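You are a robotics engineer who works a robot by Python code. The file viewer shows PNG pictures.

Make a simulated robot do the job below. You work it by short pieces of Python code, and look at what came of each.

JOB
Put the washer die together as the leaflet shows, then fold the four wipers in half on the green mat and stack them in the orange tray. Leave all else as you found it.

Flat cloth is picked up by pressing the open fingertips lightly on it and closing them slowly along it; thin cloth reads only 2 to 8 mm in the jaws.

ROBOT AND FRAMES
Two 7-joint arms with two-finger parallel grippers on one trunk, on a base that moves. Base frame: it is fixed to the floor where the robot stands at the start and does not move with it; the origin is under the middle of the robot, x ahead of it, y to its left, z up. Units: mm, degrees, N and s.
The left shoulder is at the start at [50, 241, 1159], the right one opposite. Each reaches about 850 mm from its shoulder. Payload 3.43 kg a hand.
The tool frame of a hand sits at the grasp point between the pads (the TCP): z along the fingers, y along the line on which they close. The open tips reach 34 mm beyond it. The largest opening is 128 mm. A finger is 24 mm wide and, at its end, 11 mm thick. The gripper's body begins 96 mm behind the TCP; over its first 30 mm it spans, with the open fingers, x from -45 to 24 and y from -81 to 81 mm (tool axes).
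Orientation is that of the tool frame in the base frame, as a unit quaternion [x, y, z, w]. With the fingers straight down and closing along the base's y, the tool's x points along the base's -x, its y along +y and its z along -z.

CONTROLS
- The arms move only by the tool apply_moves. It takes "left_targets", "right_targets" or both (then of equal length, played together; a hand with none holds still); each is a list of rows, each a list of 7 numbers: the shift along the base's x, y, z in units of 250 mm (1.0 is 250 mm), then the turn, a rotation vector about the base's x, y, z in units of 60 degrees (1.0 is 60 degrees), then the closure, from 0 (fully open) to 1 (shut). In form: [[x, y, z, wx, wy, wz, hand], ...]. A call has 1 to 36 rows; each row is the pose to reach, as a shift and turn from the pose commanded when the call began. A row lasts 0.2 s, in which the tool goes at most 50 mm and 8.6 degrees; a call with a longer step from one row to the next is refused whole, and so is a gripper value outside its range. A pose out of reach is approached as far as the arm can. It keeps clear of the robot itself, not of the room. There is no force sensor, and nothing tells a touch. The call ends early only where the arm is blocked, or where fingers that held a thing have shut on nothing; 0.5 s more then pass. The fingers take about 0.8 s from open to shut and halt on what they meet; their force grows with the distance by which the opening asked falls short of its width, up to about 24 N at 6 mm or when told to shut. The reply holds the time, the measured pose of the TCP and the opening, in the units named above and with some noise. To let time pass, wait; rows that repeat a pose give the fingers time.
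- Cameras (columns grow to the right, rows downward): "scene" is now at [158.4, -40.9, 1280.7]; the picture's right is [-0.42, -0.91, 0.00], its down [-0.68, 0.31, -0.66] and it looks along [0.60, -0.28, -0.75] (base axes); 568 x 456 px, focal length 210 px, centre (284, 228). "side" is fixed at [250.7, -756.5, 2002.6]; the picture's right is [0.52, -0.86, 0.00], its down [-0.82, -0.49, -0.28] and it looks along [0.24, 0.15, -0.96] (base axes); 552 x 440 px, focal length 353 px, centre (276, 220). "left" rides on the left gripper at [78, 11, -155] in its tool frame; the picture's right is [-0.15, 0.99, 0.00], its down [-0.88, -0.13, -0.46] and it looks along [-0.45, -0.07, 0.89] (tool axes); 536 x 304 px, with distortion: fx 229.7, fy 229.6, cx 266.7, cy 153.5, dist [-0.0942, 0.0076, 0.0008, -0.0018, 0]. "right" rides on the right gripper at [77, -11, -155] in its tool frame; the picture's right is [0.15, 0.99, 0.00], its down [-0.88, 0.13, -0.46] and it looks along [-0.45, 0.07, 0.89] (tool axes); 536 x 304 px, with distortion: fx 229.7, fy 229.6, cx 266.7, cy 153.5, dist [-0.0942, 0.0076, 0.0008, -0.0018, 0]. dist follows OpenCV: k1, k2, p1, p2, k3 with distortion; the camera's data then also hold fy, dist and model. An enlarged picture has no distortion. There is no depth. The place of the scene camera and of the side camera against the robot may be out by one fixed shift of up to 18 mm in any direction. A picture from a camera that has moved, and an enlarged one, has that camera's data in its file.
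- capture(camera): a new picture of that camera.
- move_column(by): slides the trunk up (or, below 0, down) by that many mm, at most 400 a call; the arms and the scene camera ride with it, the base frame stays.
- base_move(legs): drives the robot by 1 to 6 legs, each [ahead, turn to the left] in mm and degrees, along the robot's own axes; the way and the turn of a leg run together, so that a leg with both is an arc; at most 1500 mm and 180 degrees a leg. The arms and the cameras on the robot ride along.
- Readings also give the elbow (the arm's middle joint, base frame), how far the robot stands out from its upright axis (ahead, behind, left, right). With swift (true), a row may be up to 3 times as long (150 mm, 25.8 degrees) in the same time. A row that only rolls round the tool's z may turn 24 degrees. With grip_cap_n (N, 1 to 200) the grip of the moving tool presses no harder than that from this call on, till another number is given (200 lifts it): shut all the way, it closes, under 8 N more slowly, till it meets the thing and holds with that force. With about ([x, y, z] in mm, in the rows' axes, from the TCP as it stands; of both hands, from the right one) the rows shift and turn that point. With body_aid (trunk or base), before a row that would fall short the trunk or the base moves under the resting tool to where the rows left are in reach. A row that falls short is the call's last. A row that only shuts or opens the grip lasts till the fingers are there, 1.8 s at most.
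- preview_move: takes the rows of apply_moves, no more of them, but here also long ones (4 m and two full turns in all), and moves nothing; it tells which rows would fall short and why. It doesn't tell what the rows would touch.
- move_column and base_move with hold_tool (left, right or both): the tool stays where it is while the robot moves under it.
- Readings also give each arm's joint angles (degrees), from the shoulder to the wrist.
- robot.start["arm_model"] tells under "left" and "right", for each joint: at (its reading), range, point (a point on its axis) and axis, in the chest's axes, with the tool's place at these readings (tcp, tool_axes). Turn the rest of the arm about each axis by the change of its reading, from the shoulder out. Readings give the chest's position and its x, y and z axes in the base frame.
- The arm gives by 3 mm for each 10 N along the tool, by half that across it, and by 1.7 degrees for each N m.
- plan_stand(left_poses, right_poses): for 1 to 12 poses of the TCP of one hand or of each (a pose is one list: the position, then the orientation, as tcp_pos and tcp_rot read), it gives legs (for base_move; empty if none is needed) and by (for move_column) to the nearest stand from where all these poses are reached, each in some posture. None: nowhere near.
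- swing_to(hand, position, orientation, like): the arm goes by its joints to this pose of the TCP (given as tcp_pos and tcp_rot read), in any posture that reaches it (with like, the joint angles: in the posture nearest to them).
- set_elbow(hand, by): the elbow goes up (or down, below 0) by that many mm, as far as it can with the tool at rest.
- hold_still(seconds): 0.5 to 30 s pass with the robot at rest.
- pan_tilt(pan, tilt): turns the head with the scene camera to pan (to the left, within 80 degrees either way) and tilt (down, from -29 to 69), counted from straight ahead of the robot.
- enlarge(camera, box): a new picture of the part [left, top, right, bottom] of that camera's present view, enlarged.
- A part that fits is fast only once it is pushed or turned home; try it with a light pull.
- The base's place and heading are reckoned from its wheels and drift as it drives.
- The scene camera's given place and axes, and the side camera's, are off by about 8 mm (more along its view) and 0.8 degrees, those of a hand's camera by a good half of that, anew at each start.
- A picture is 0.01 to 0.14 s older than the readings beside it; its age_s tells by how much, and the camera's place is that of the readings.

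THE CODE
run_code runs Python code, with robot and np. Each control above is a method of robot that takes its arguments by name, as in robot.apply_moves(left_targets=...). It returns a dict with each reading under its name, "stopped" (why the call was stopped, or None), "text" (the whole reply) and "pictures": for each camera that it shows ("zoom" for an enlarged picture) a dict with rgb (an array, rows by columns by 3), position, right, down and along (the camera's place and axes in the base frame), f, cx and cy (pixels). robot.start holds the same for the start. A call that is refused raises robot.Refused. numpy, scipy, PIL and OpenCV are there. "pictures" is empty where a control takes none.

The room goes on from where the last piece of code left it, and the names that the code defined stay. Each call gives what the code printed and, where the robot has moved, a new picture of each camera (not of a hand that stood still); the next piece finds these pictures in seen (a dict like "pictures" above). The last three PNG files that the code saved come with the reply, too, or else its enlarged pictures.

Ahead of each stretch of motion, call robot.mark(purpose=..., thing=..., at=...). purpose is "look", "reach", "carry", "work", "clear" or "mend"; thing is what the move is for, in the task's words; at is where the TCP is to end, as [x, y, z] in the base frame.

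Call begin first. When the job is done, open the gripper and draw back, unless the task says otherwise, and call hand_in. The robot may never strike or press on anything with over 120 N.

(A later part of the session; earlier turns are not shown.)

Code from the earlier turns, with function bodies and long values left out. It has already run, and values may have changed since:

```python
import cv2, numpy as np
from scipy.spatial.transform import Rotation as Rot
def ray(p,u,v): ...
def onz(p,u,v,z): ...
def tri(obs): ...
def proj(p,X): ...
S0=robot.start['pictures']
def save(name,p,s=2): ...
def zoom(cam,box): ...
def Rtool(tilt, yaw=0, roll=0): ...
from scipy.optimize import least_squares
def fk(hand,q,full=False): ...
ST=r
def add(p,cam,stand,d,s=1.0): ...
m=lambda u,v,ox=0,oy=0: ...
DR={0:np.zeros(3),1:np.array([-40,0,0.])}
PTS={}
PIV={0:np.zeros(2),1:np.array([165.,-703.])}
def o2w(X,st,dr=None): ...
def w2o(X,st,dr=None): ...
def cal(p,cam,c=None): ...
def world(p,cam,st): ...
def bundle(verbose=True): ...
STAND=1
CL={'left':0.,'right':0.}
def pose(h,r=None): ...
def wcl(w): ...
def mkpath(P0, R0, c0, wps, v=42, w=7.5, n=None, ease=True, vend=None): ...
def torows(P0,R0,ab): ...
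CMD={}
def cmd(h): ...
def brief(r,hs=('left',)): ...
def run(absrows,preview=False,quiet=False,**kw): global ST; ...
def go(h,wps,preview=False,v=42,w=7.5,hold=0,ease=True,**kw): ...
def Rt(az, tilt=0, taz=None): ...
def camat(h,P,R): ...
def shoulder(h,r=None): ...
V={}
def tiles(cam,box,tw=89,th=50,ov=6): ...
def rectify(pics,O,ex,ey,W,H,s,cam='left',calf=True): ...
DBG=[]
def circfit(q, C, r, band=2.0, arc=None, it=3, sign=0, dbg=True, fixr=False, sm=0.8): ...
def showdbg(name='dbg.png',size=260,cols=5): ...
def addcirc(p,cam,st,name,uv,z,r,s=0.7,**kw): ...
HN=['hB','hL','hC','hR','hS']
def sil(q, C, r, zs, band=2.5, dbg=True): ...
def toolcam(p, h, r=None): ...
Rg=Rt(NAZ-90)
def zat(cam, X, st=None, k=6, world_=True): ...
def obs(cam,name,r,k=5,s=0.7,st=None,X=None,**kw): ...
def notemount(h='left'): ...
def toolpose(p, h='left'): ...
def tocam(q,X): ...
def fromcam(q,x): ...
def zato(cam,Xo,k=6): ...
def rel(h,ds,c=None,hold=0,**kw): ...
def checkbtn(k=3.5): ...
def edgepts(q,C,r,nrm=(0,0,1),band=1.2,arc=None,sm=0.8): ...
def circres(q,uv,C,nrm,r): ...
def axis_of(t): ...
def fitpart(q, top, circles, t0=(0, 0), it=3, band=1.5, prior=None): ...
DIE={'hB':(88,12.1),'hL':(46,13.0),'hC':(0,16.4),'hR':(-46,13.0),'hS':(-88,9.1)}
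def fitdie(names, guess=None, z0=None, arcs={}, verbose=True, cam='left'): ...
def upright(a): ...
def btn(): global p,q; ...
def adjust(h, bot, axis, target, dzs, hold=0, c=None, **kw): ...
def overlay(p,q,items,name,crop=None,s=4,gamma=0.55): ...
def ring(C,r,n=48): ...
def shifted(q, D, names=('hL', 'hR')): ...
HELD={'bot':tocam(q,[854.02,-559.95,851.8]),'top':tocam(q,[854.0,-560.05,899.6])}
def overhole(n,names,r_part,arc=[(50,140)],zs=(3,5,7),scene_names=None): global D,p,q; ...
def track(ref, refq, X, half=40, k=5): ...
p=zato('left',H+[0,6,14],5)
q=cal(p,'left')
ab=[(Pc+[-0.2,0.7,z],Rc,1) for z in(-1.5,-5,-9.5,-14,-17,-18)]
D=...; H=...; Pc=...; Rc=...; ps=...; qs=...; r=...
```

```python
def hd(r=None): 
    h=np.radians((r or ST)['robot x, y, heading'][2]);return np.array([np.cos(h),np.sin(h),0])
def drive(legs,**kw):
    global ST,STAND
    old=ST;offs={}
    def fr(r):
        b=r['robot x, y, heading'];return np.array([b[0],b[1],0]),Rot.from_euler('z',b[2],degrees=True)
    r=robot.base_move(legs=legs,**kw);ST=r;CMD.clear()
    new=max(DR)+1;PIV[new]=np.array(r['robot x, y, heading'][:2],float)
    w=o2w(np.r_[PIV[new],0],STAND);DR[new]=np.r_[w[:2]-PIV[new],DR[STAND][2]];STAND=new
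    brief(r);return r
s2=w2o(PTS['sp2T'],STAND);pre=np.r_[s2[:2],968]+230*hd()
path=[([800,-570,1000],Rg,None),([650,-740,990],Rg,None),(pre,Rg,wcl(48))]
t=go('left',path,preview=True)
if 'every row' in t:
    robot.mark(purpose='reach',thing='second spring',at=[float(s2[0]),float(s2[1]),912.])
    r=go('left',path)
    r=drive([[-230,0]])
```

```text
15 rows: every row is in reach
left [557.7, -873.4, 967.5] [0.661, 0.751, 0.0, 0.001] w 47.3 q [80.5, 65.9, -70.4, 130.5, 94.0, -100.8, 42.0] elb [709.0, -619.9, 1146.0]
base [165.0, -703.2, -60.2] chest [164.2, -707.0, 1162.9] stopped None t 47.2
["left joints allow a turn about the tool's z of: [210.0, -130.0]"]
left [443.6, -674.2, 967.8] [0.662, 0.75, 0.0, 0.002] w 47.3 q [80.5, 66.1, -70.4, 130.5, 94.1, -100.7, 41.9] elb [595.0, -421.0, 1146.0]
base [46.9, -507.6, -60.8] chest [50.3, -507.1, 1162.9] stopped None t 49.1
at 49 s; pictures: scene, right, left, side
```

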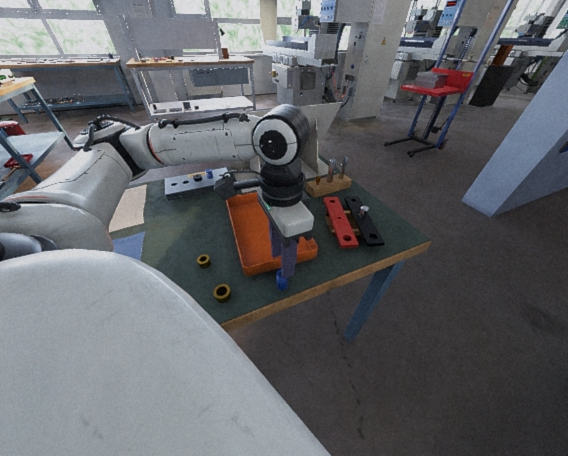

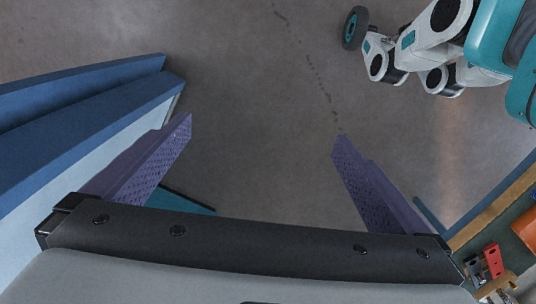

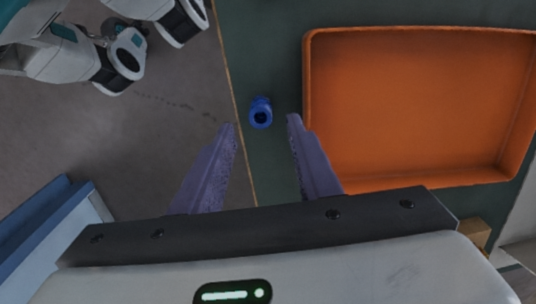

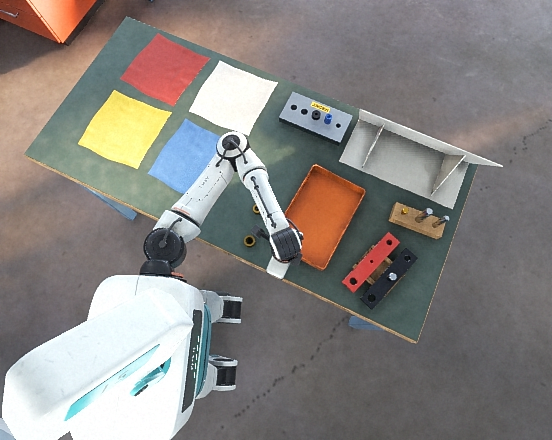

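```python
V['tray_left']=(robot.capture(camera='left')['pictures']['left'],STAND)
with np.printoptions(precision=2):
    s2=w2o(PTS['sp2T'],STAND);s2[2]=900.5
    p=zato('left',s2-[0,0,20],4);q=cal(p,'left');print(s2)
    a=circfit(q,s2,7.1,band=4);b=circfit(q,a[0],12.3,band=1.2,arc=[(160,380)]);print(a,b)
showdbg()
if np.linalg.norm(a[0]-b[0])<0.8 and abs(b[1]-12.3)<0.4:
    g=np.r_[b[0][:2],912.]+[0,0.2,0]
    robot.mark(purpose='reach',thing='second spring',at=[float(v) for v in g])
    ab=mkpath(*cmd('left'),CL['left'],[(g,Rg,wcl(35))],v=30);ab+=[(ab[-1][0],Rg,1.0)]
    r=run({'left':ab})
    with np.printoptions(precision=2):
        p=zato('left',s2-[0,0,20],4);q=cal(p,'left');V['sp2g']=p
        a=circfit(q,np.r_[g[:2],899.6],12.2,band=1.5,arc=[(200,340)],fixr=True);b=circfit(q,np.r_[g[:2],851.8],12.3,band=1.2,arc=[(40,140)],fixr=True);print(a,b,toolpose(p)[0])
        save('a.png',(255*(p['rgb']/255.)**0.7).astype(np.uint8),2.2)
    showdbg()
```

```text
[ 443.9  -674.02  900.5 ]
(array([ 442.56, -674.3 ,  900.5 ]), np.float64(7.04283465331123), 0.08728011156382919, 87) (array([ 442.57, -674.08,  900.5 ]), np.float64(12.181618006718194), 0.10575881803291952, 74)
left [442.6, -673.3, 912.0] [0.662, 0.75, 0.0, 0.0] w 23.5 q [73.2, 66.7, -74.6, 131.1, 85.0, -94.3, 41.0] elb [593.0, -414.0, 1127.0]
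base [46.6, -507.1, -60.8] chest [50.2, -506.9, 1162.9] stopped None t 51.0
["left joints allow a turn about the tool's z of: [210.0, -130.0]"]
(array([ 442.56, -674.71,  899.6 ]), 12.2, 0.12424940007996202, 47) (array([ 442.72, -674.7 ,  851.8 ]), 12.3, 0.14197324311393175, 34) [ 442.98 -673.88  912.1 ]
at 51 s; pictures: scene, left, side, a.png, dbg.png
```

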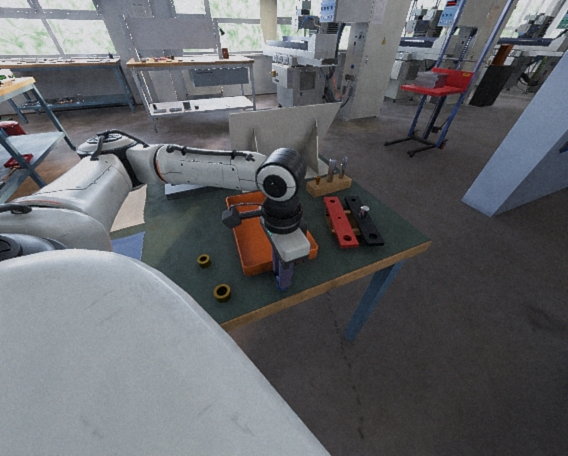

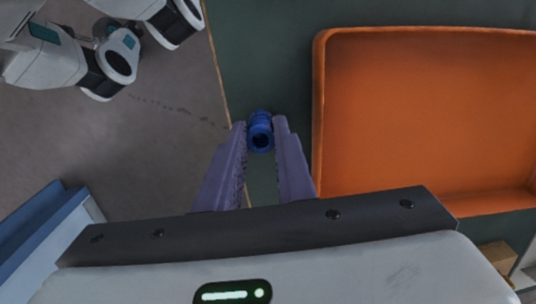

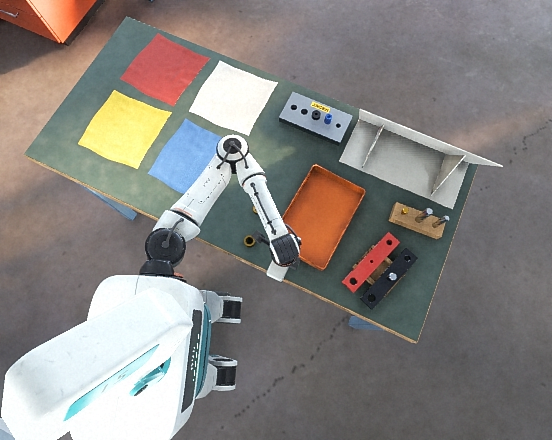

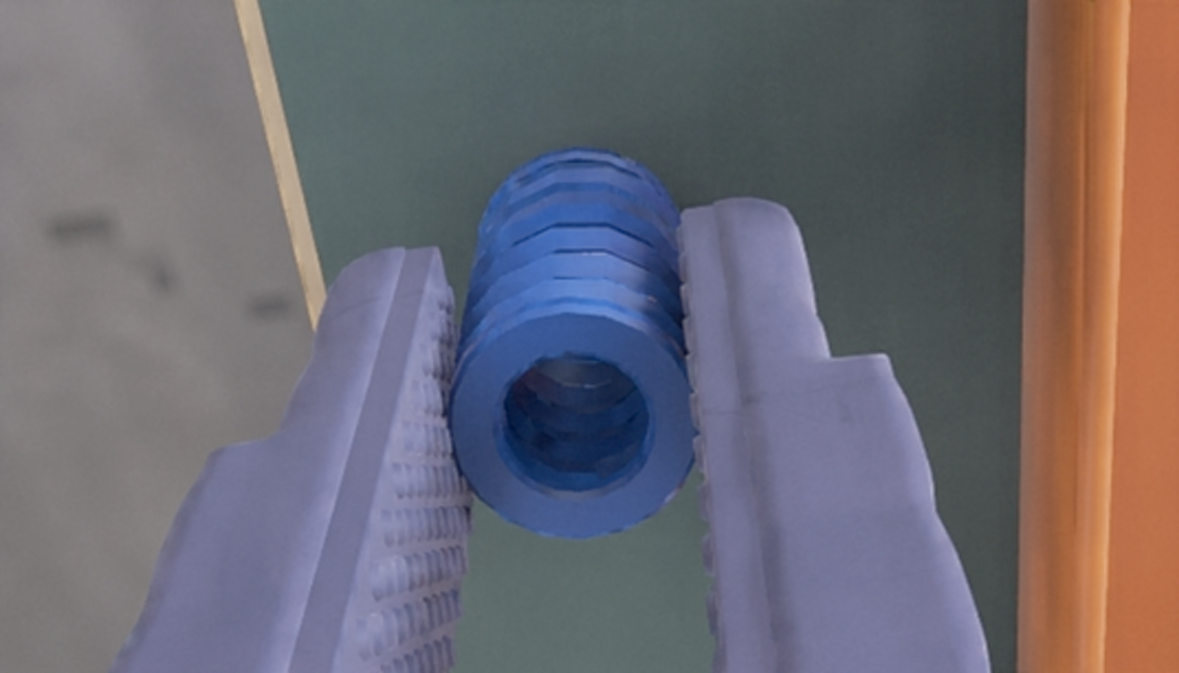

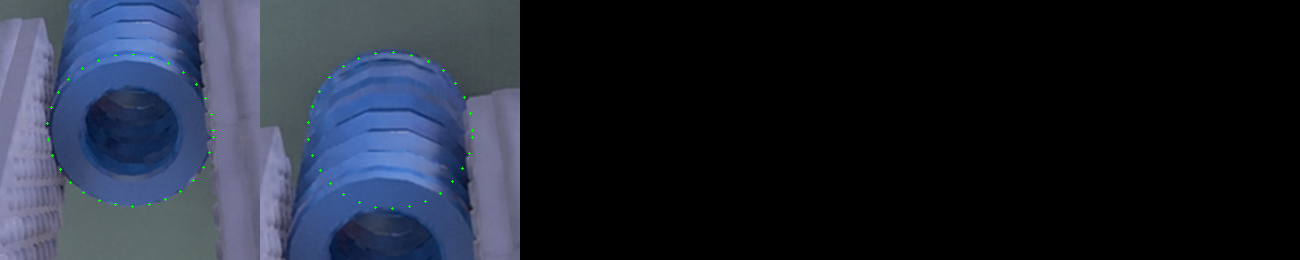

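```python
HELD={'bot':tocam(q,[442.66,-674.7,851.8]),'top':tocam(q,[442.56,-674.71,899.6])}
robot.mark(purpose='carry',thing='second spring',at=[963.,-437.,919.])
Pc,Rc=cmd('left')
r=go('left',[(Pc+[0,0,78],Rg,1)],v=40)
r=drive([[116,14.5],[116,-9]])
```

```text
left [442.5, -674.3, 989.7] [0.662, 0.75, 0.0, 0.0] w 23.5 q [82.0, 64.8, -67.1, 129.6, 97.4, -104.2, 42.6] elb [595.0, -427.0, 1150.0]
base [46.6, -507.1, -60.8] chest [50.2, -506.9, 1162.9] stopped None t 52.8
["left joints allow a turn about the tool's z of: [210.0, -130.0]"]
left [600.3, -822.0, 989.9] [0.627, 0.779, 0.0, 0.0] w 23.5 q [81.9, 64.9, -67.1, 129.6, 97.4, -104.2, 42.6] elb [730.0, -562.0, 1150.0]
base [189.9, -690.4, -55.4] chest [194.1, -691.0, 1162.9] stopped None t 55.4
at 55 s; pictures: scene, right, left, side
```

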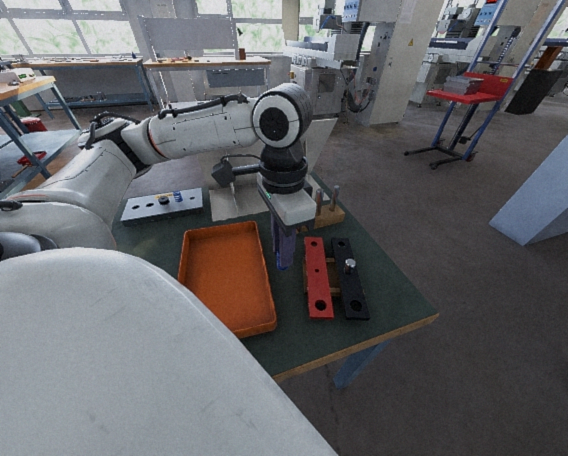

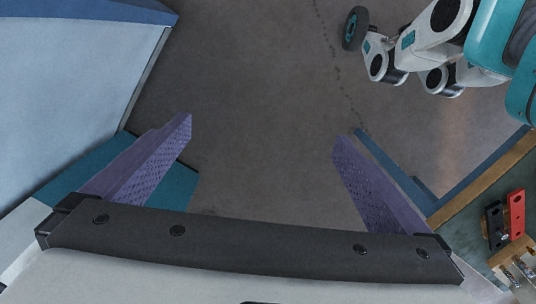

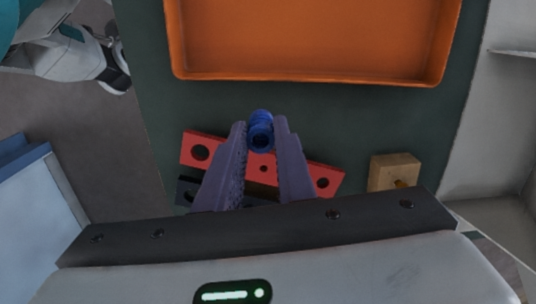

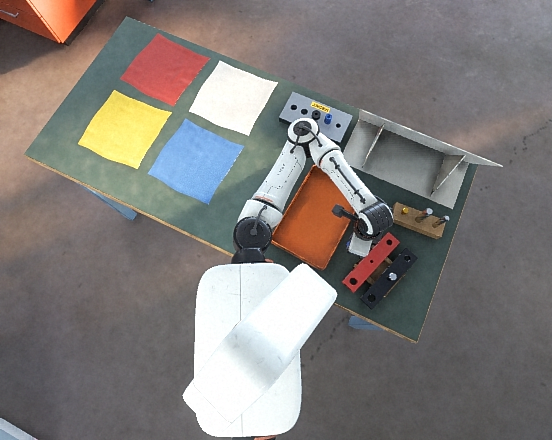

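```python
def reloc(items,band=5):
    # items: (cam,name,radius); refit this stand's drift only
    ob=[]
    for cam,n,r_ in items:
        p=zat(cam,PTS[n],k=5);q=world(p,cam,STAND);C,rr,rms,k=circfit(q,PTS[n],r_,band=band,it=4);ob.append((p,cam,n,proj(q,C)[0]));print(n,cam,C-PTS[n],round(2*rr,1),round(rms,2),k)
    def f(x):
        DR[STAND]=x;return np.concatenate([(onz(world(p,cam,STAND),*uv,PTS[n][2])-PTS[n])[:2]/(1 if cam!='scene' else 2) for p,cam,n,uv in ob])
    s=least_squares(f,DR[STAND].copy(),loss='soft_l1');DR[STAND]=s.x;print('drift',s.x,'res',s.fun)
reloc([('left','redB',12.8),('left','redC',5.6),('left','redS',9.8),('scene','hB',12),('scene','hL',13),('scene','hS',9)])
showdbg(cols=6,size=200)
print([w2o(PTS[n],STAND) for n in HN])
```

```text
redB left [-2.4 -3.5  0. ] 25.7 0.1 90
redC left [-2.2 -4.   0. ] 11.4 0.07 90
redS left [-2.  -4.3  0. ] 19.7 0.06 90
hB scene [ 2.5 -5.9  0. ] 23.5 0.15 90
hL scene [ 2.1 -5.9  0. ] 25.3 0.15 90
hS scene [ 1.5 -6.   0. ] 17.5 0.09 90
drift [-37.5  -5.   -1. ] res [-0.5 -0.4 -0.2 -0.2  0.1  0.1  0.3  0.3  0.3  0.3  0.5  0.3]
[array([ 959.8, -402.3,  876.7]), array([ 964.8, -444.1,  876.9]), array([ 970.1, -489.8,  877. ]), array([ 975.5, -535.6,  877.3]), array([ 980.5, -577.1,  877.2])]
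at 55 s; pictures: dbg.png
```

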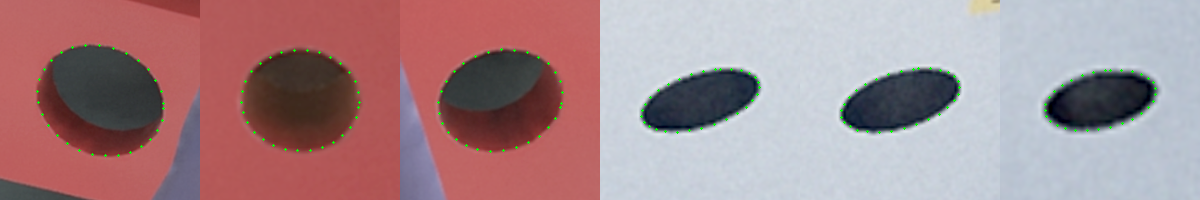

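```python
def inhand(name,h='left'):
    p=robot.capture(camera=h)['pictures'][h];Pm,Rm=toolpose(p,h);return Rm.inv().apply(fromcam(cal(p,h),HELD[name])-Pm)
OFF=np.array([0.65,-0.6,0.])
hL=w2o(PTS['hL'],STAND);hL[2]=877.8
tgt=hL+[0,0,5]-Rg.apply(inhand('bot'))-OFF
robot.mark(purpose='carry',thing='second spring',at=[float(hL[0]),float(hL[1]),919.])
r=go('left',[([740,-600,1000],Rg,1),([890,-470,990],Rg,1),(tgt+[-3,0,18],Rg,1),(tgt,Rg,1)],hold=1)
with np.printoptions(precision=2):
    p=zato('left',hL+[0,6,14],5);q=cal(p,'left');bot=fromcam(q,HELD['bot']);print('off',toolpose(p)[0]-cmd('left')[0])
    hB=w2o(PTS['hB'],STAND);hB[2]=877.8;qb=cal(zato('left',hB,5),'left');cb=circfit(qb,hB,12.1);print('hB',cb)
    tdir=w2o(PTS['hB'],STAND)-w2o(PTS['hS'],STAND);tdir[2]=0;tdir/=np.linalg.norm(tdir);H=cb[0]-42*tdir;D=(cb[0]-88*tdir,tdir)
    print('hole',H,'rim',circfit(q,H,13,band=0.6,arc=[(50,140)],fixr=True,it=2)[0],'bot',bot)
    save('a.png',(255*(p['rgb']/255.)**0.7).astype(np.uint8),2)
    ps=zato('scene',H+[0,0,10],6);qs=shifted(cal(ps,'scene'),D,['hB'])
    overlay(ps,qs,[(ring(H,13),(0,255,0)),(ring(bot,12.3),(255,0,0))],'b.png',(225,170,350,290),7)
showdbg()
```

```text
left [964.9, -442.4, 943.1] [0.661, 0.75, 0.0, -0.001] w 23.5 q [74.1, 97.0, -74.4, 52.3, 91.6, -91.1, -71.9] elb [667.0, -406.0, 1173.0]
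base [190.1, -690.6, -55.4] chest [194.5, -691.4, 1162.9] stopped None t 59.5
["left joints allow a turn about the tool's z of: [100.0, -240.0]"]
off [ 0.73 -0.27  0.06]
hB (array([ 959.24, -401.06,  877.8 ]), np.float64(12.125749482008205), 0.046222159578936904, 90)
hole [ 964.17 -442.76  877.8 ] rim [ 964.26 -442.73  877.8 ] bot [ 964.89 -443.77  882.86]
shift [-0.64 -1.67  0.  ]
at 60 s; pictures: scene, left, side, a.png, b.png, dbg.png
```

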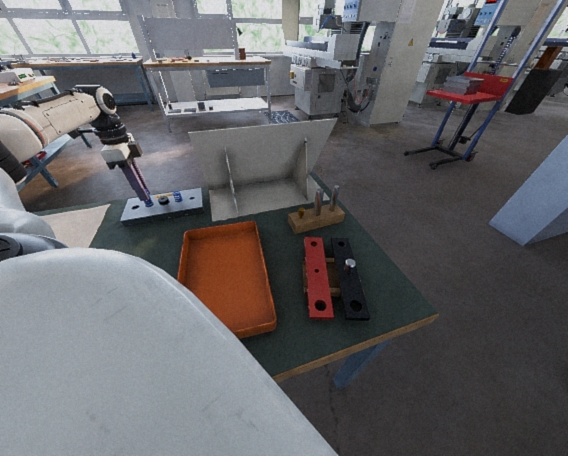

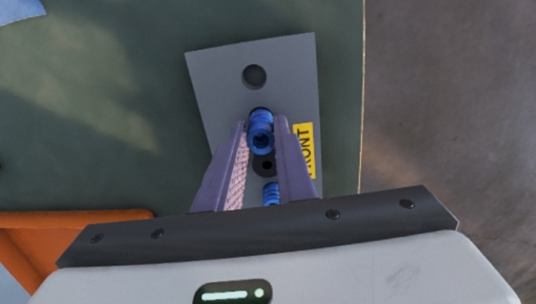

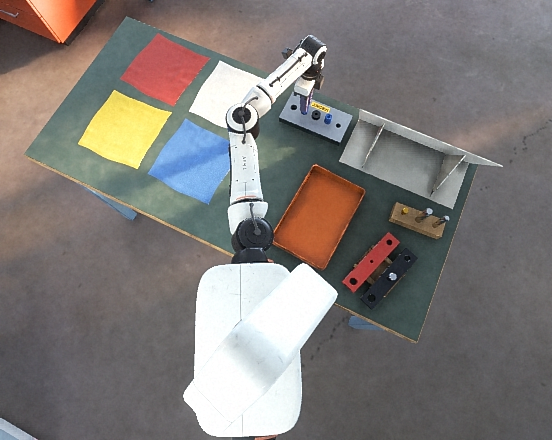

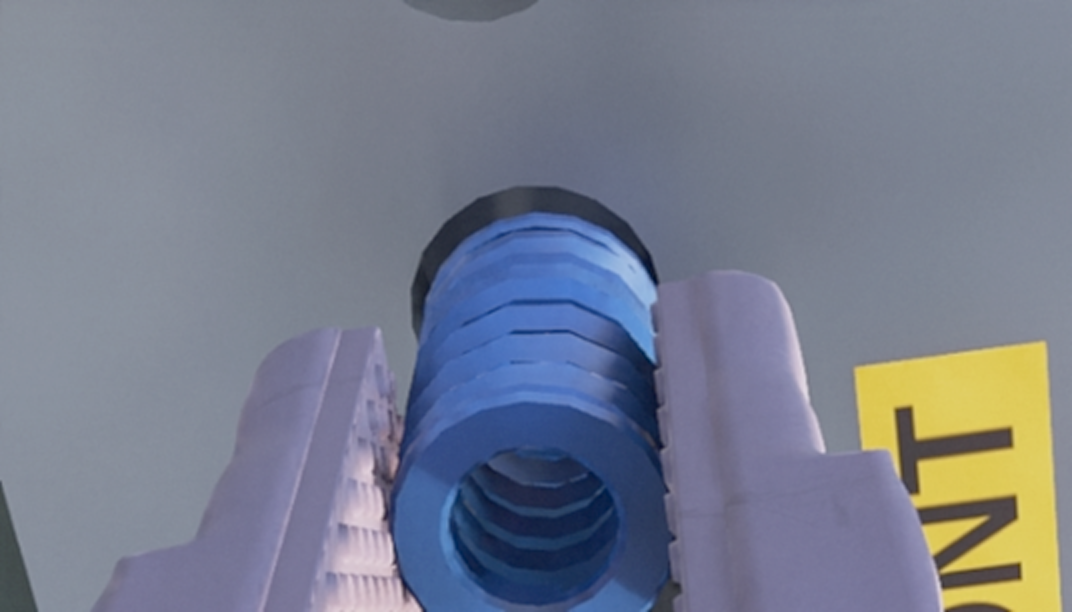

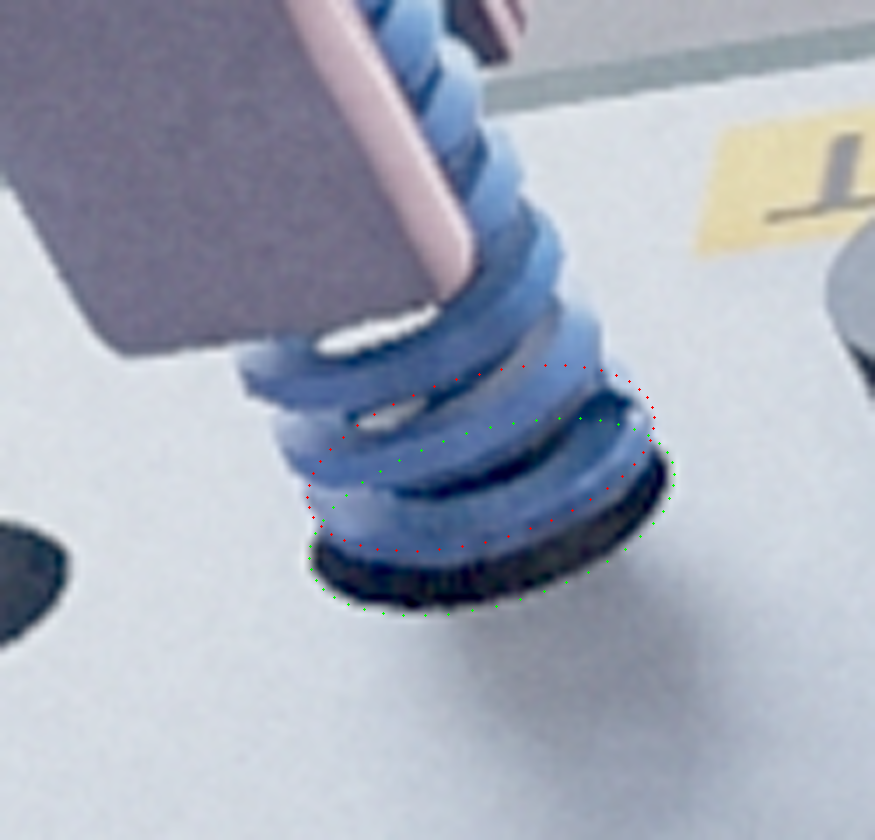

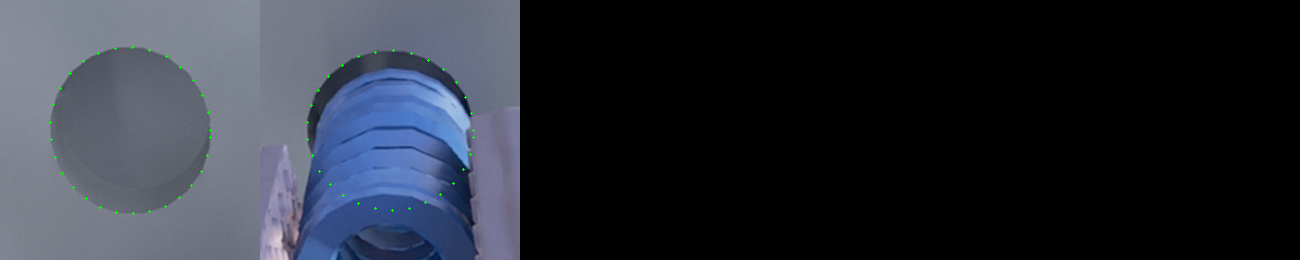

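```python
def tooloff(h='left'):
    return toolpose(robot.capture(camera=h)['pictures'][h],h)[0]-cmd(h)[0]
robot.mark(purpose='carry',thing='second spring',at=[float(H[0]),float(H[1]),919.])
r=rel('left',[[-0.66,1.3,z] for z in(-0.5,-1.6,-3.3,-5.3,-7.5)]);o1=tooloff();print(o1)
if o1[2]<1.0:
    r=rel('left',[[0,0,z] for z in(-2.5,-7,-12,-15.3,-16.5)]);o2=tooloff();print(o2)
    if o2[2]<2.5:
        robot.mark(purpose='clear',thing='second spring',at=[940.,-465.,1000.])
        Pc,Rc=cmd('left')
        r=run({'left':[(Pc,Rc,wcl(40))]+mkpath(Pc,Rc,wcl(40),[(Pc+[0,0,35],Rc,None),([930,-478,1005],Rc,wcl(44))],v=35)})
        with np.printoptions(precision=2):
            D=fitdie(['hB','hS'],z0=878);H=D[0]+D[1]*DIE['hL'][0]
            ps=zato('scene',H+[0,0,10],6);qs=shifted(cal(ps,'scene'),D,['hB','hS']);DBG.clear()
            overlay(ps,qs,[(ring(H,13),(0,255,0)),(ring(H+[0,0,31],12.3),(255,0,0)),(ring(D[0]-46*D[1]+[0,0,31],12.3),(255,0,0))],'b.png',(180,110,520,320),4)
```

```text
left [963.7, -441.1, 935.8] [0.661, 0.75, 0.0, -0.001] w 23.5 q [73.4, 97.4, -75.8, 52.8, 93.0, -89.6, -71.9] elb [666.0, -404.0, 1174.0]
base [190.1, -690.6, -55.4] chest [194.5, -691.4, 1162.9] stopped None t 61.0
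["left joints allow a turn about the tool's z of: [100.0, -240.0]"]
[ 0.  -0.2  0.3]
left [963.7, -441.2, 919.9] [0.661, 0.75, 0.0, 0.0] w 23.5 q [72.2, 97.3, -78.6, 52.7, 95.6, -86.4, -72.0] elb [666.0, -405.0, 1173.0]
base [190.1, -690.6, -55.4] chest [194.2, -691.6, 1163.0] stopped None t 62.3
["left joints allow a turn about the tool's z of: [100.0, -240.0]"]
[ 0.1 -0.3  0.9]
left [929.3, -477.6, 1005.2] [0.661, 0.75, 0.001, 0.002] w 43.4 q [79.4, 101.9, -67.4, 68.7, 87.5, -101.9, -60.6] elb [649.0, -385.0, 1179.0]
base [190.2, -690.6, -55.4] chest [194.6, -691.4, 1162.7] stopped None t 64.4
["left joints allow a turn about the tool's z of: [110.0, -230.0]"]
die centre [ 969.92 -488.57  880.52] az 7.14 res [ 0. -0. -0.  0.] [('hB', 24.24, 0.05, 90), ('hS', 21.15, 0.27, 68)]
shift [-4.62 -2.94  0.  ]
at 64 s; pictures: scene, left, side, b.png
```

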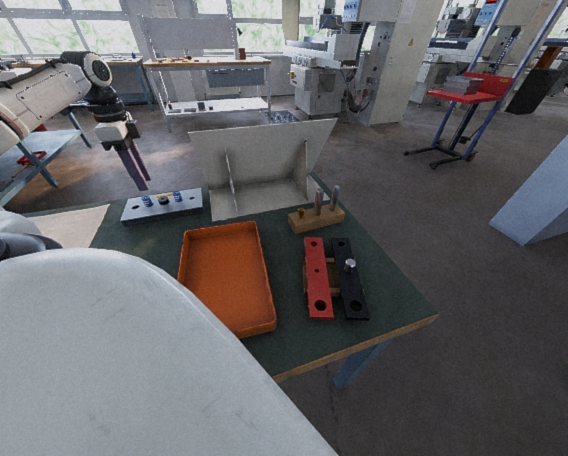

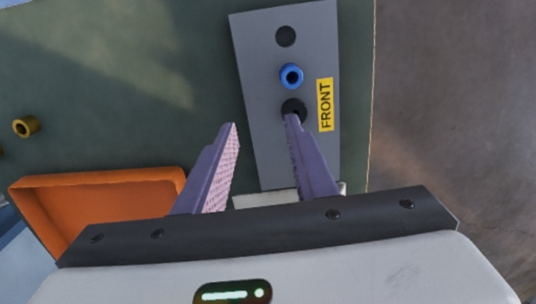

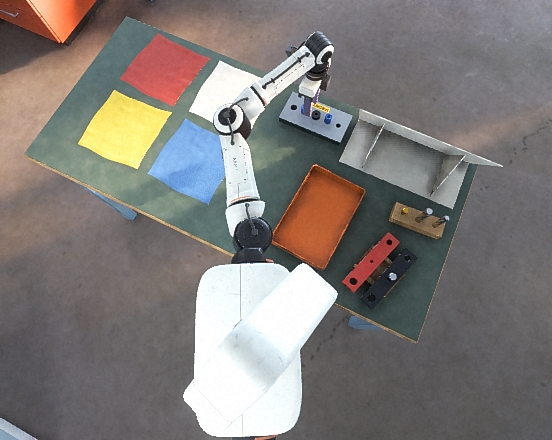

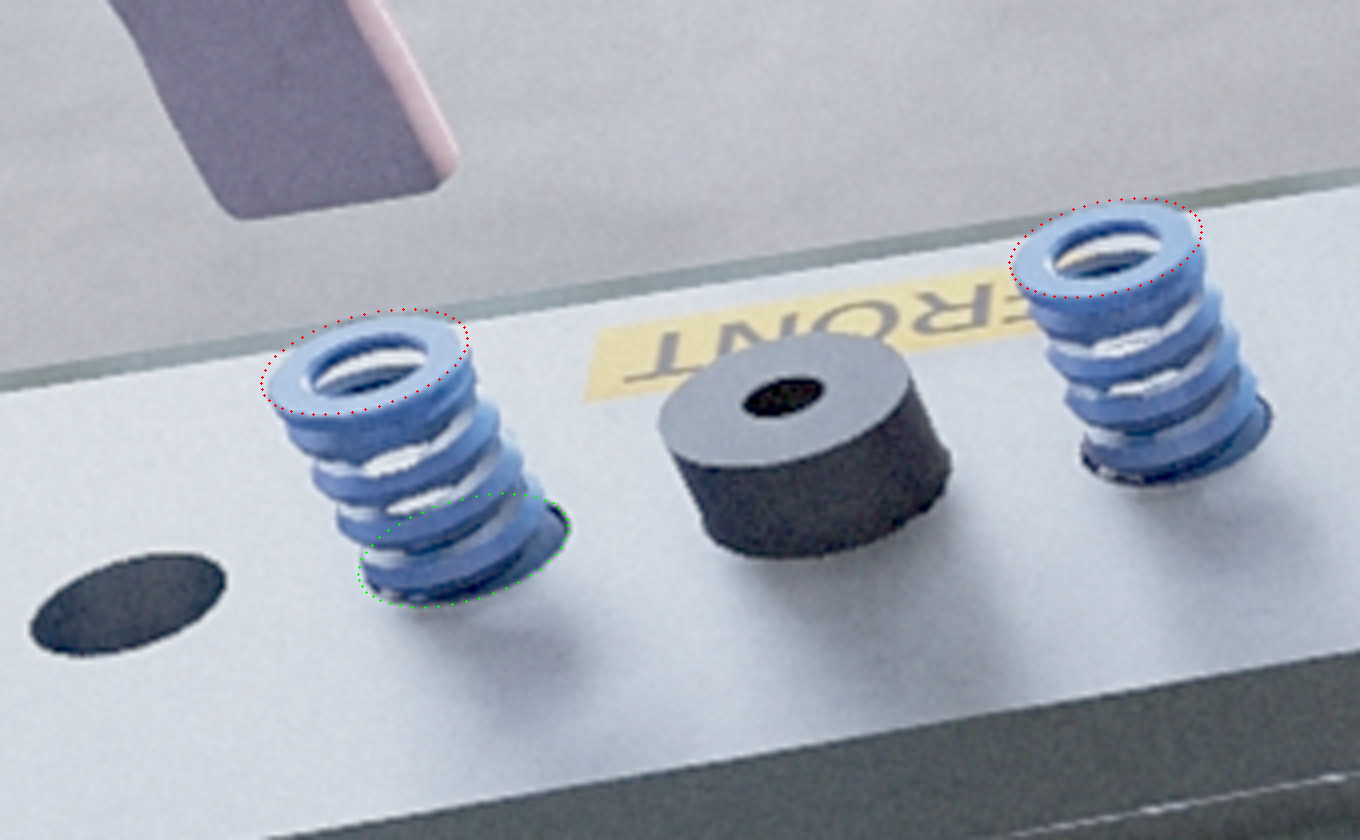

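```python
D=(np.array([959.24,-401.06,877.8])-88*tdir,tdir)
sn=world(seen['scene'],'scene',STAND);wsd=world(S0['side'],'side',0);wpk=world(V['peek'],'left',1)
a=tri([(sn,188.5,132),(wsd,360,109),(world(V['fingL'],'left',1),150/1.6,181/1.6)]);b=tri([(sn,335.5,118.5),(wsd,503,166),(world(V['fingR'],'left',1),(1699-858)/1.6,443/1.6)])
print(a,b);LTo=[w2o(a[0],STAND),w2o(b[0],STAND)];print(LTo,'gap to hS along row',(D[0]-88*D[1]-LTo[0])@D[1])
pb=w2o(PTS['pBT'],STAND);print(pb)
robot.mark(purpose='reach',thing='thick pillar',at=[float(pb[0]),float(pb[1]),960.])
r=go('left',[([780,-600,1040],Rg,None),([770,-830,1050],Rg,None),([pb[0],pb[1]+2,1022],Rg,wcl(44))])
with np.printoptions(precision=2):
    p=zato('left',pb-[0,0,30],3.5);q=cal(p,'left')
    a=circfit(q,pb,9,band=2.5);print(a,pb);save('a.png',p,2.2)
    ps_=w2o(PTS['pST'],STAND);print(circfit(cal(zato('left',ps_,5),'left'),ps_,6,band=2.5),ps_)
showdbg()
```

```text
(array([ 877. , -658.5, 1115.3]), [0.4, 0.5, 0.2]) (array([  920.1, -1072.8,  1116.2]), [3.2, 2.3, 1.0])
[array([ 913.8, -641.4, 1115.3]), array([  963.8, -1055. ,  1116.2])] gap to hS along row 57.34545489664815
[ 812.5 -974.   970.9]
left [811.7, -971.9, 1021.6] [0.662, 0.75, 0.001, 0.0] w 43.4 q [94.5, 39.6, -78.3, 58.9, 85.2, -104.3, -8.5] elb [714.0, -697.0, 1185.0]
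base [190.1, -690.6, -55.4] chest [194.4, -691.4, 1161.7] stopped None t 68.3
["left joints allow a turn about the tool's z of: [160.0, -180.0]"]
(array([ 812.75, -973.12,  970.92]), np.float64(9.000265623565978), 0.028059845145330938, 82) [ 812.54 -973.96  970.92]
(array([  822.11, -1027.76,   970.32]), np.float64(6.022324349139625), 0.0195070100837885, 90) [  822.36 -1028.3    970.32]
at 68 s; pictures: scene, left, side, a.png, dbg.png
```

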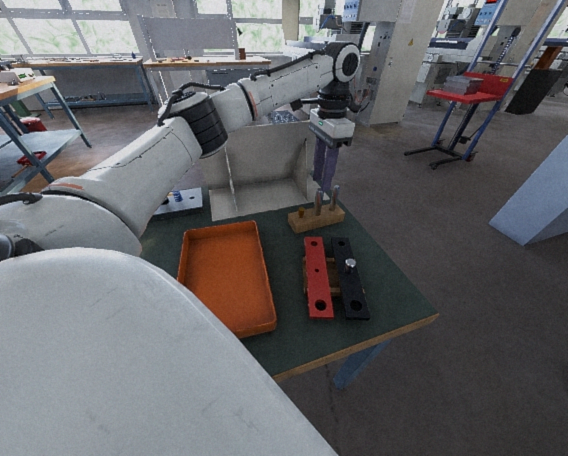

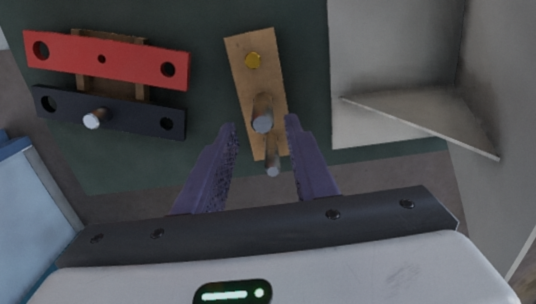

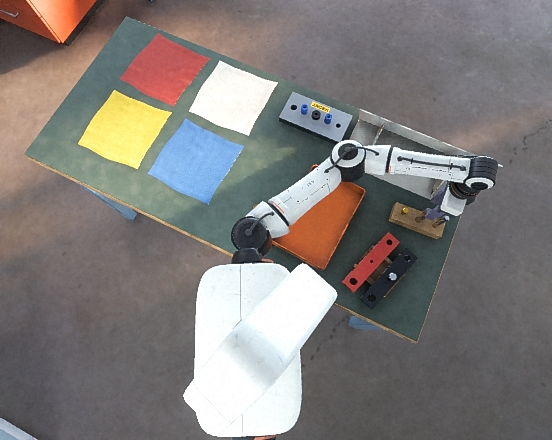

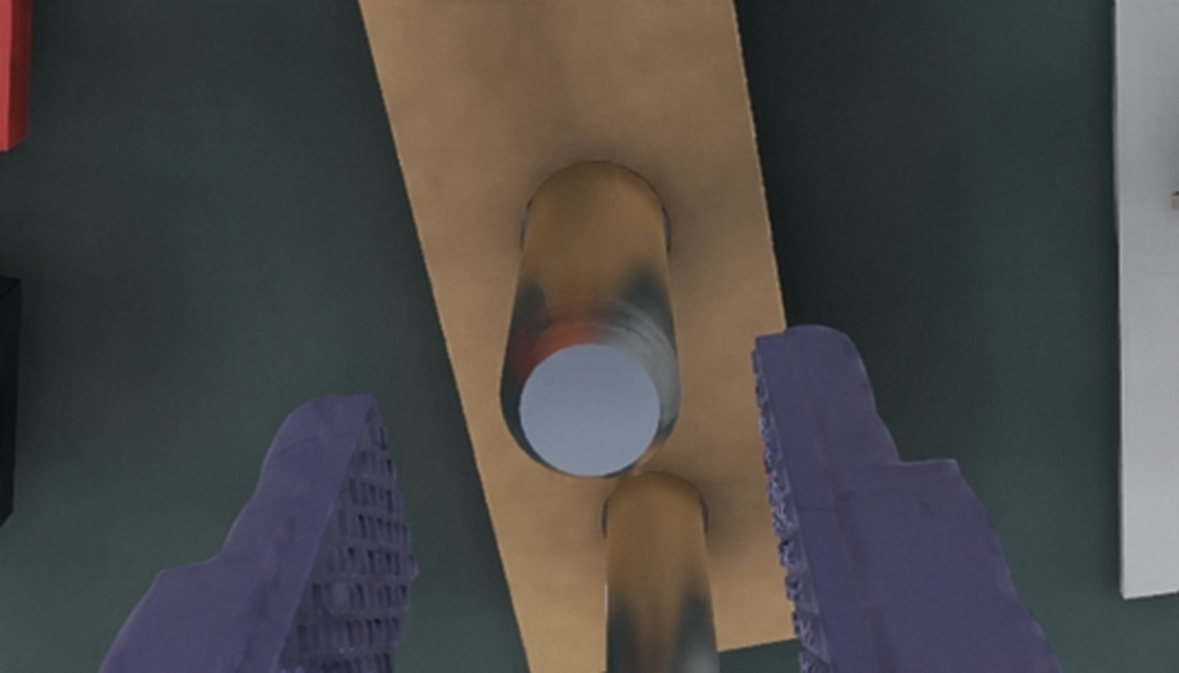

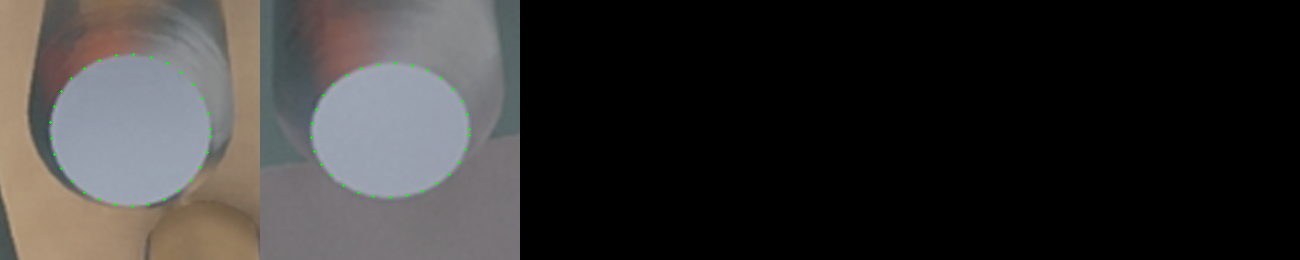

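```python
LOC={}
with np.printoptions(precision=2):
    for n,r_ in [('redB',12.8),('redC',5.6),('redS',9.8),('blkB',12.8),('blkS',9.8),('pinT',7.2),('shank',9)]:
        X=w2o(PTS[n],STAND);pp=zato('left',X,6);qq=cal(pp,'left');cc=circfit(qq,X,r_,band=2.5);LOC[n]=cc[0];print(n,cc,X)
        if n[:3] in('red','blk'): add(pp,'left',STAND,{n:proj(qq,cc[0])[0]},1.0)
showdbg(cols=7,size=190)
g=np.array([812.6,-972.7,958.])
robot.mark(purpose='reach',thing='thick pillar',at=[float(v) for v in g])
ab=mkpath(*cmd('left'),CL['left'],[(g,Rg,wcl(34))],v=30);ab+=[(ab[-1][0],Rg,1.0)]
r=run({'left':ab})
robot.mark(purpose='carry',thing='thick pillar',at=[959.,-401.,961.])
r=go('left',[(g+[0,0,50],Rg,1)],v=20)
p=zato('left',g+[0,0,10],2.6);save('a.png',p,2.2);V['pBg']=p
ps=zato('scene',g+[0,0,0],5);save('b.png',ps,2);V['pBs']=ps
```

```text
redB (array([ 520.74, -889.68,  878.23]), np.float64(12.809725558624086), 0.11949270399394975, 90) [ 521.64 -890.08  878.23]
redC (array([ 606.88, -908.92,  878.65]), np.float64(5.740942236378131), 0.1368320793268695, 90) [ 607.59 -909.38  878.65]
redS (array([ 693.09, -928.09,  879.04]), np.float64(9.844846261635862), 0.05746356692191876, 89) [ 693.3  -928.76  879.04]
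blkB (array([ 504.71, -962.  ,  880.86]), np.float64(13.126005514839655), 0.09003135340364427, 90) [ 505.11 -962.34  880.86]
blkS (array([  677.25, -1000.11,   881.71]), np.float64(9.85529573142596), 0.1310769912732547, 90) [  676.84 -1000.92   881.71]
pinT (array([ 803.9 , -918.98,  914.04]), np.float64(8.592850296118847), 0.18434280064548111, 79) [ 804.19 -919.73  914.04]
shank (array([ 589.85, -981.53,  914.07]), np.float64(9.07614090979826), 0.028289818112829455, 80) [ 591.09 -981.39  914.07]
left [812.4, -972.0, 957.8] [0.661, 0.75, 0.001, 0.0] w 23.8 q [88.1, 41.3, -79.8, 61.8, 84.3, -97.3, -7.5] elb [717.0, -690.0, 1158.0]
base [190.1, -690.6, -55.4] chest [194.5, -691.5, 1163.2] stopped None t 70.1
["left joints allow a turn about the tool's z of: [160.0, -180.0]"]
left [812.8, -972.4, 1008.0] [0.661, 0.75, 0.002, -0.001] w 23.8 q [92.7, 40.0, -78.0, 59.5, 84.6, -103.0, -8.3] elb [715.0, -696.0, 1179.0]
base [190.1, -690.6, -55.4] chest [194.8, -691.6, 1163.1] stopped None t 71.5
["left joints allow a turn about the tool's z of: [160.0, -180.0]"]
at 72 s; pictures: scene, left, side, dbg.png, a.png, b.png
```

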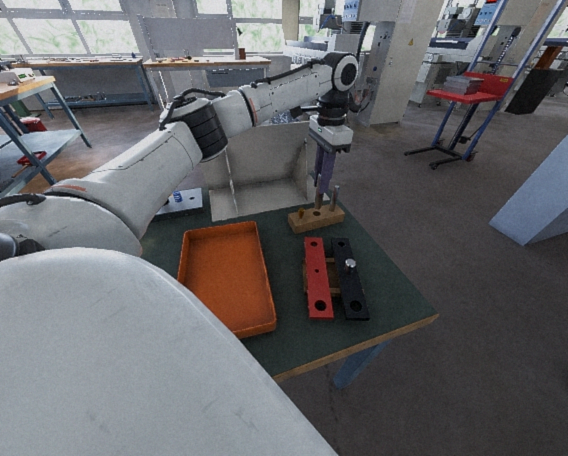

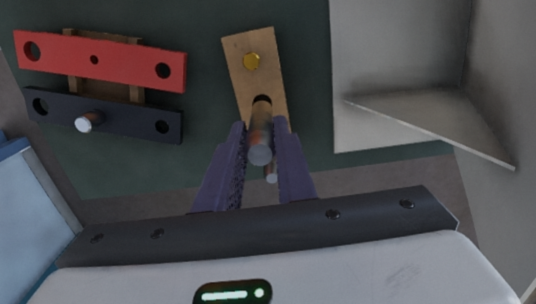

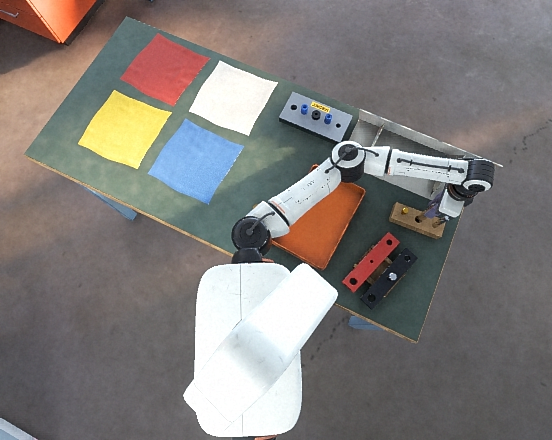

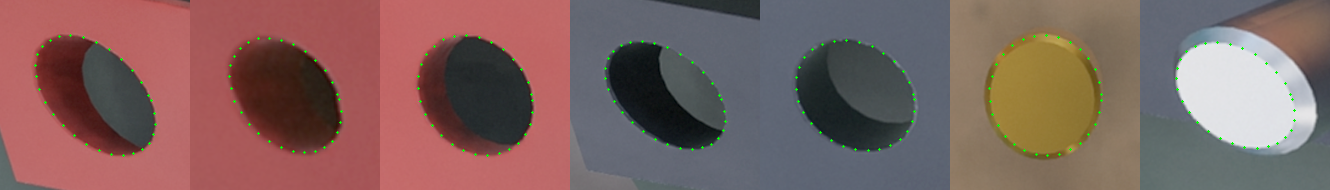

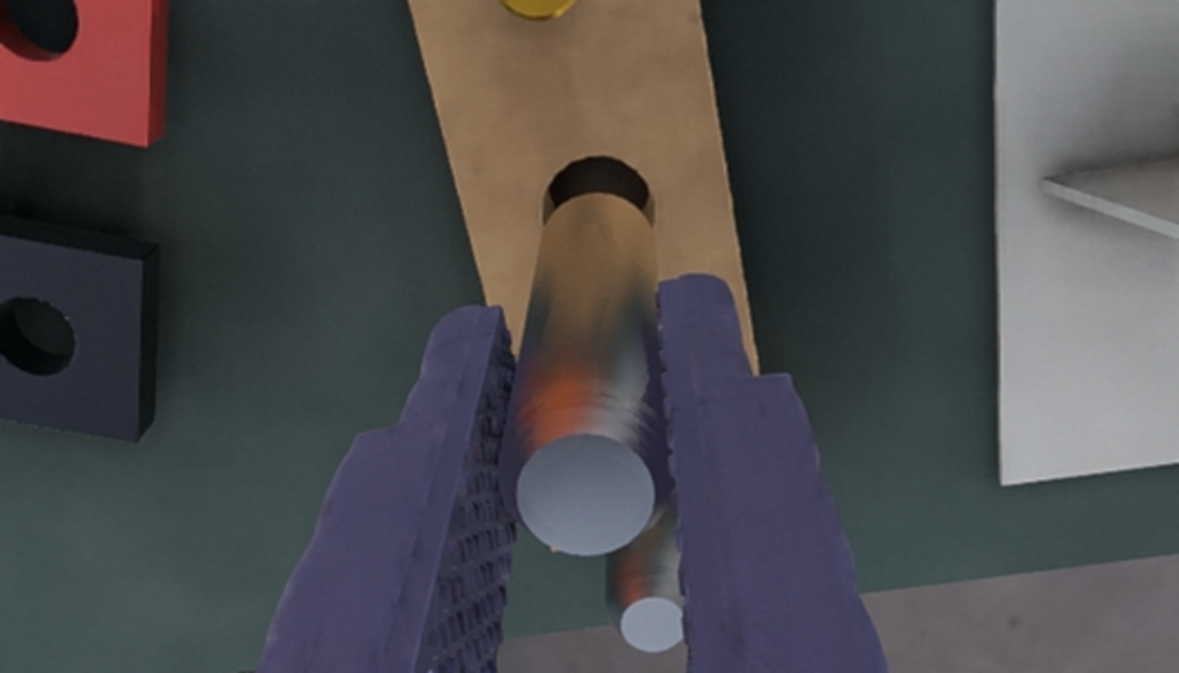

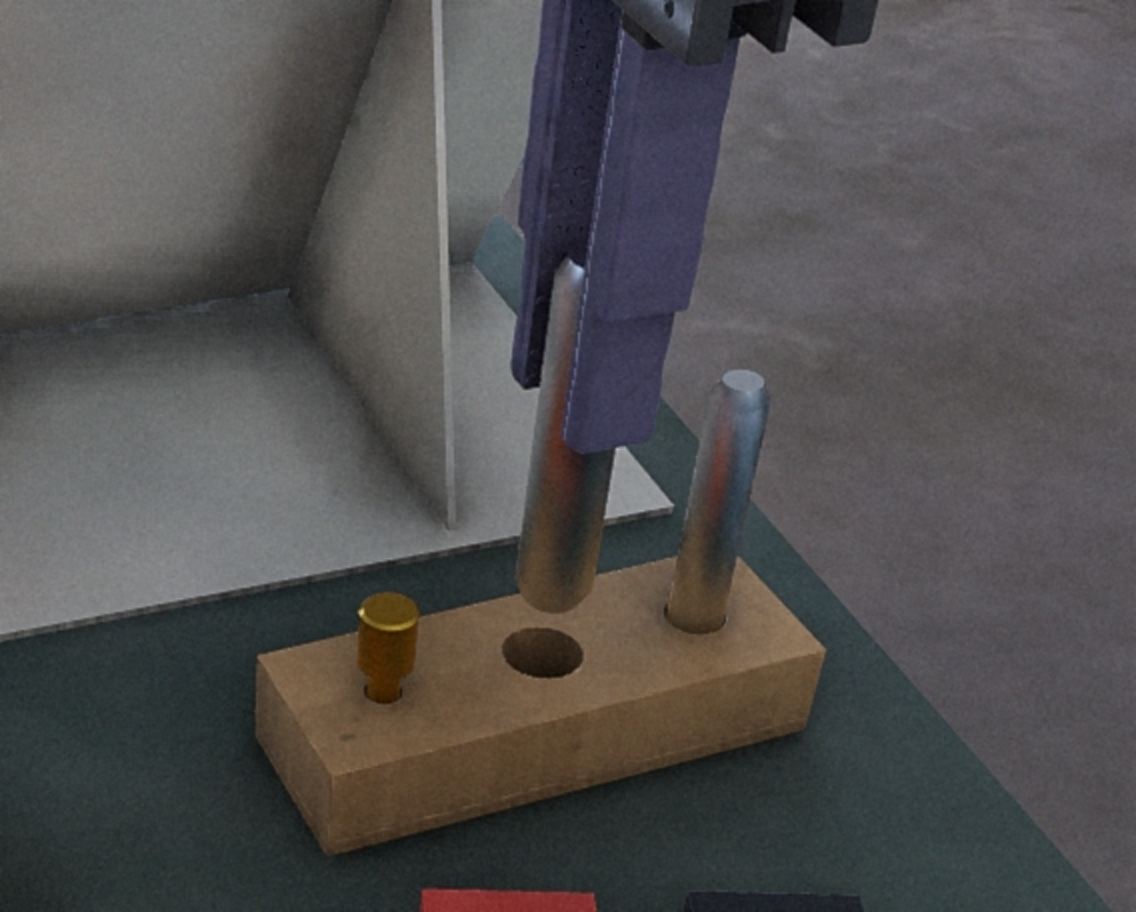

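```python
def pillar(top,r,L=116,ch=7,show=True):
    # top face (radius r-3) gives the top centre; the lower shoulder's near edge gives the lower end
    p=zato('left',top,6);q=cal(p,'left');x=np.array(top,float)
    for k in range(3):
        C,rr,_,_=circfit(q,x,r-3,band=2 if k==0 else 1,dbg=(k==2));x=q['position']+(C-q['position'])*(r-3)/rr
    return x
with np.printoptions(precision=2):
    top=pillar(np.array([812.8,-972.5,1021]),12);print('top',top)
    p=zato('left',top-[0,0,100],6);q=cal(p,'left');sh_=circfit(q,top-[0,0,109],12,band=2,arc=[(40,150)],fixr=True);print('shoulder',sh_)
    qs=cal(V['pBs'],'scene');o,l=sil(qs,top,12,[918,925,932,940,950],dbg=False);print(o,l)
    ptop=circfit(qs,LOC['pinT'],8.6,band=3);print(ptop[0]-LOC['pinT'])
    overlay(V['pBs'],qs,[(ring(top-[0,0,116],9),(255,0,0)),(ring(top-[0,0,109],12),(0,255,0)),(ring(top,9),(255,0,0))],'b.png',(220,110,340,330),5)
showdbg()
```

```text
top [ 812.76 -973.79 1020.67]
shoulder (array([ 813.17, -973.81,  911.67]), 12, 0.02494108195538118, 37)
[[918.     0.12  24.12]
 [925.     0.19  24.37]
 [932.    -0.16  23.93]
 [940.     0.    23.62]
 [950.     0.06  23.74]] [0.39 0.92 0.  ]
[ 1.63 -0.92  0.  ]
at 72 s; pictures: b.png, dbg.png
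```

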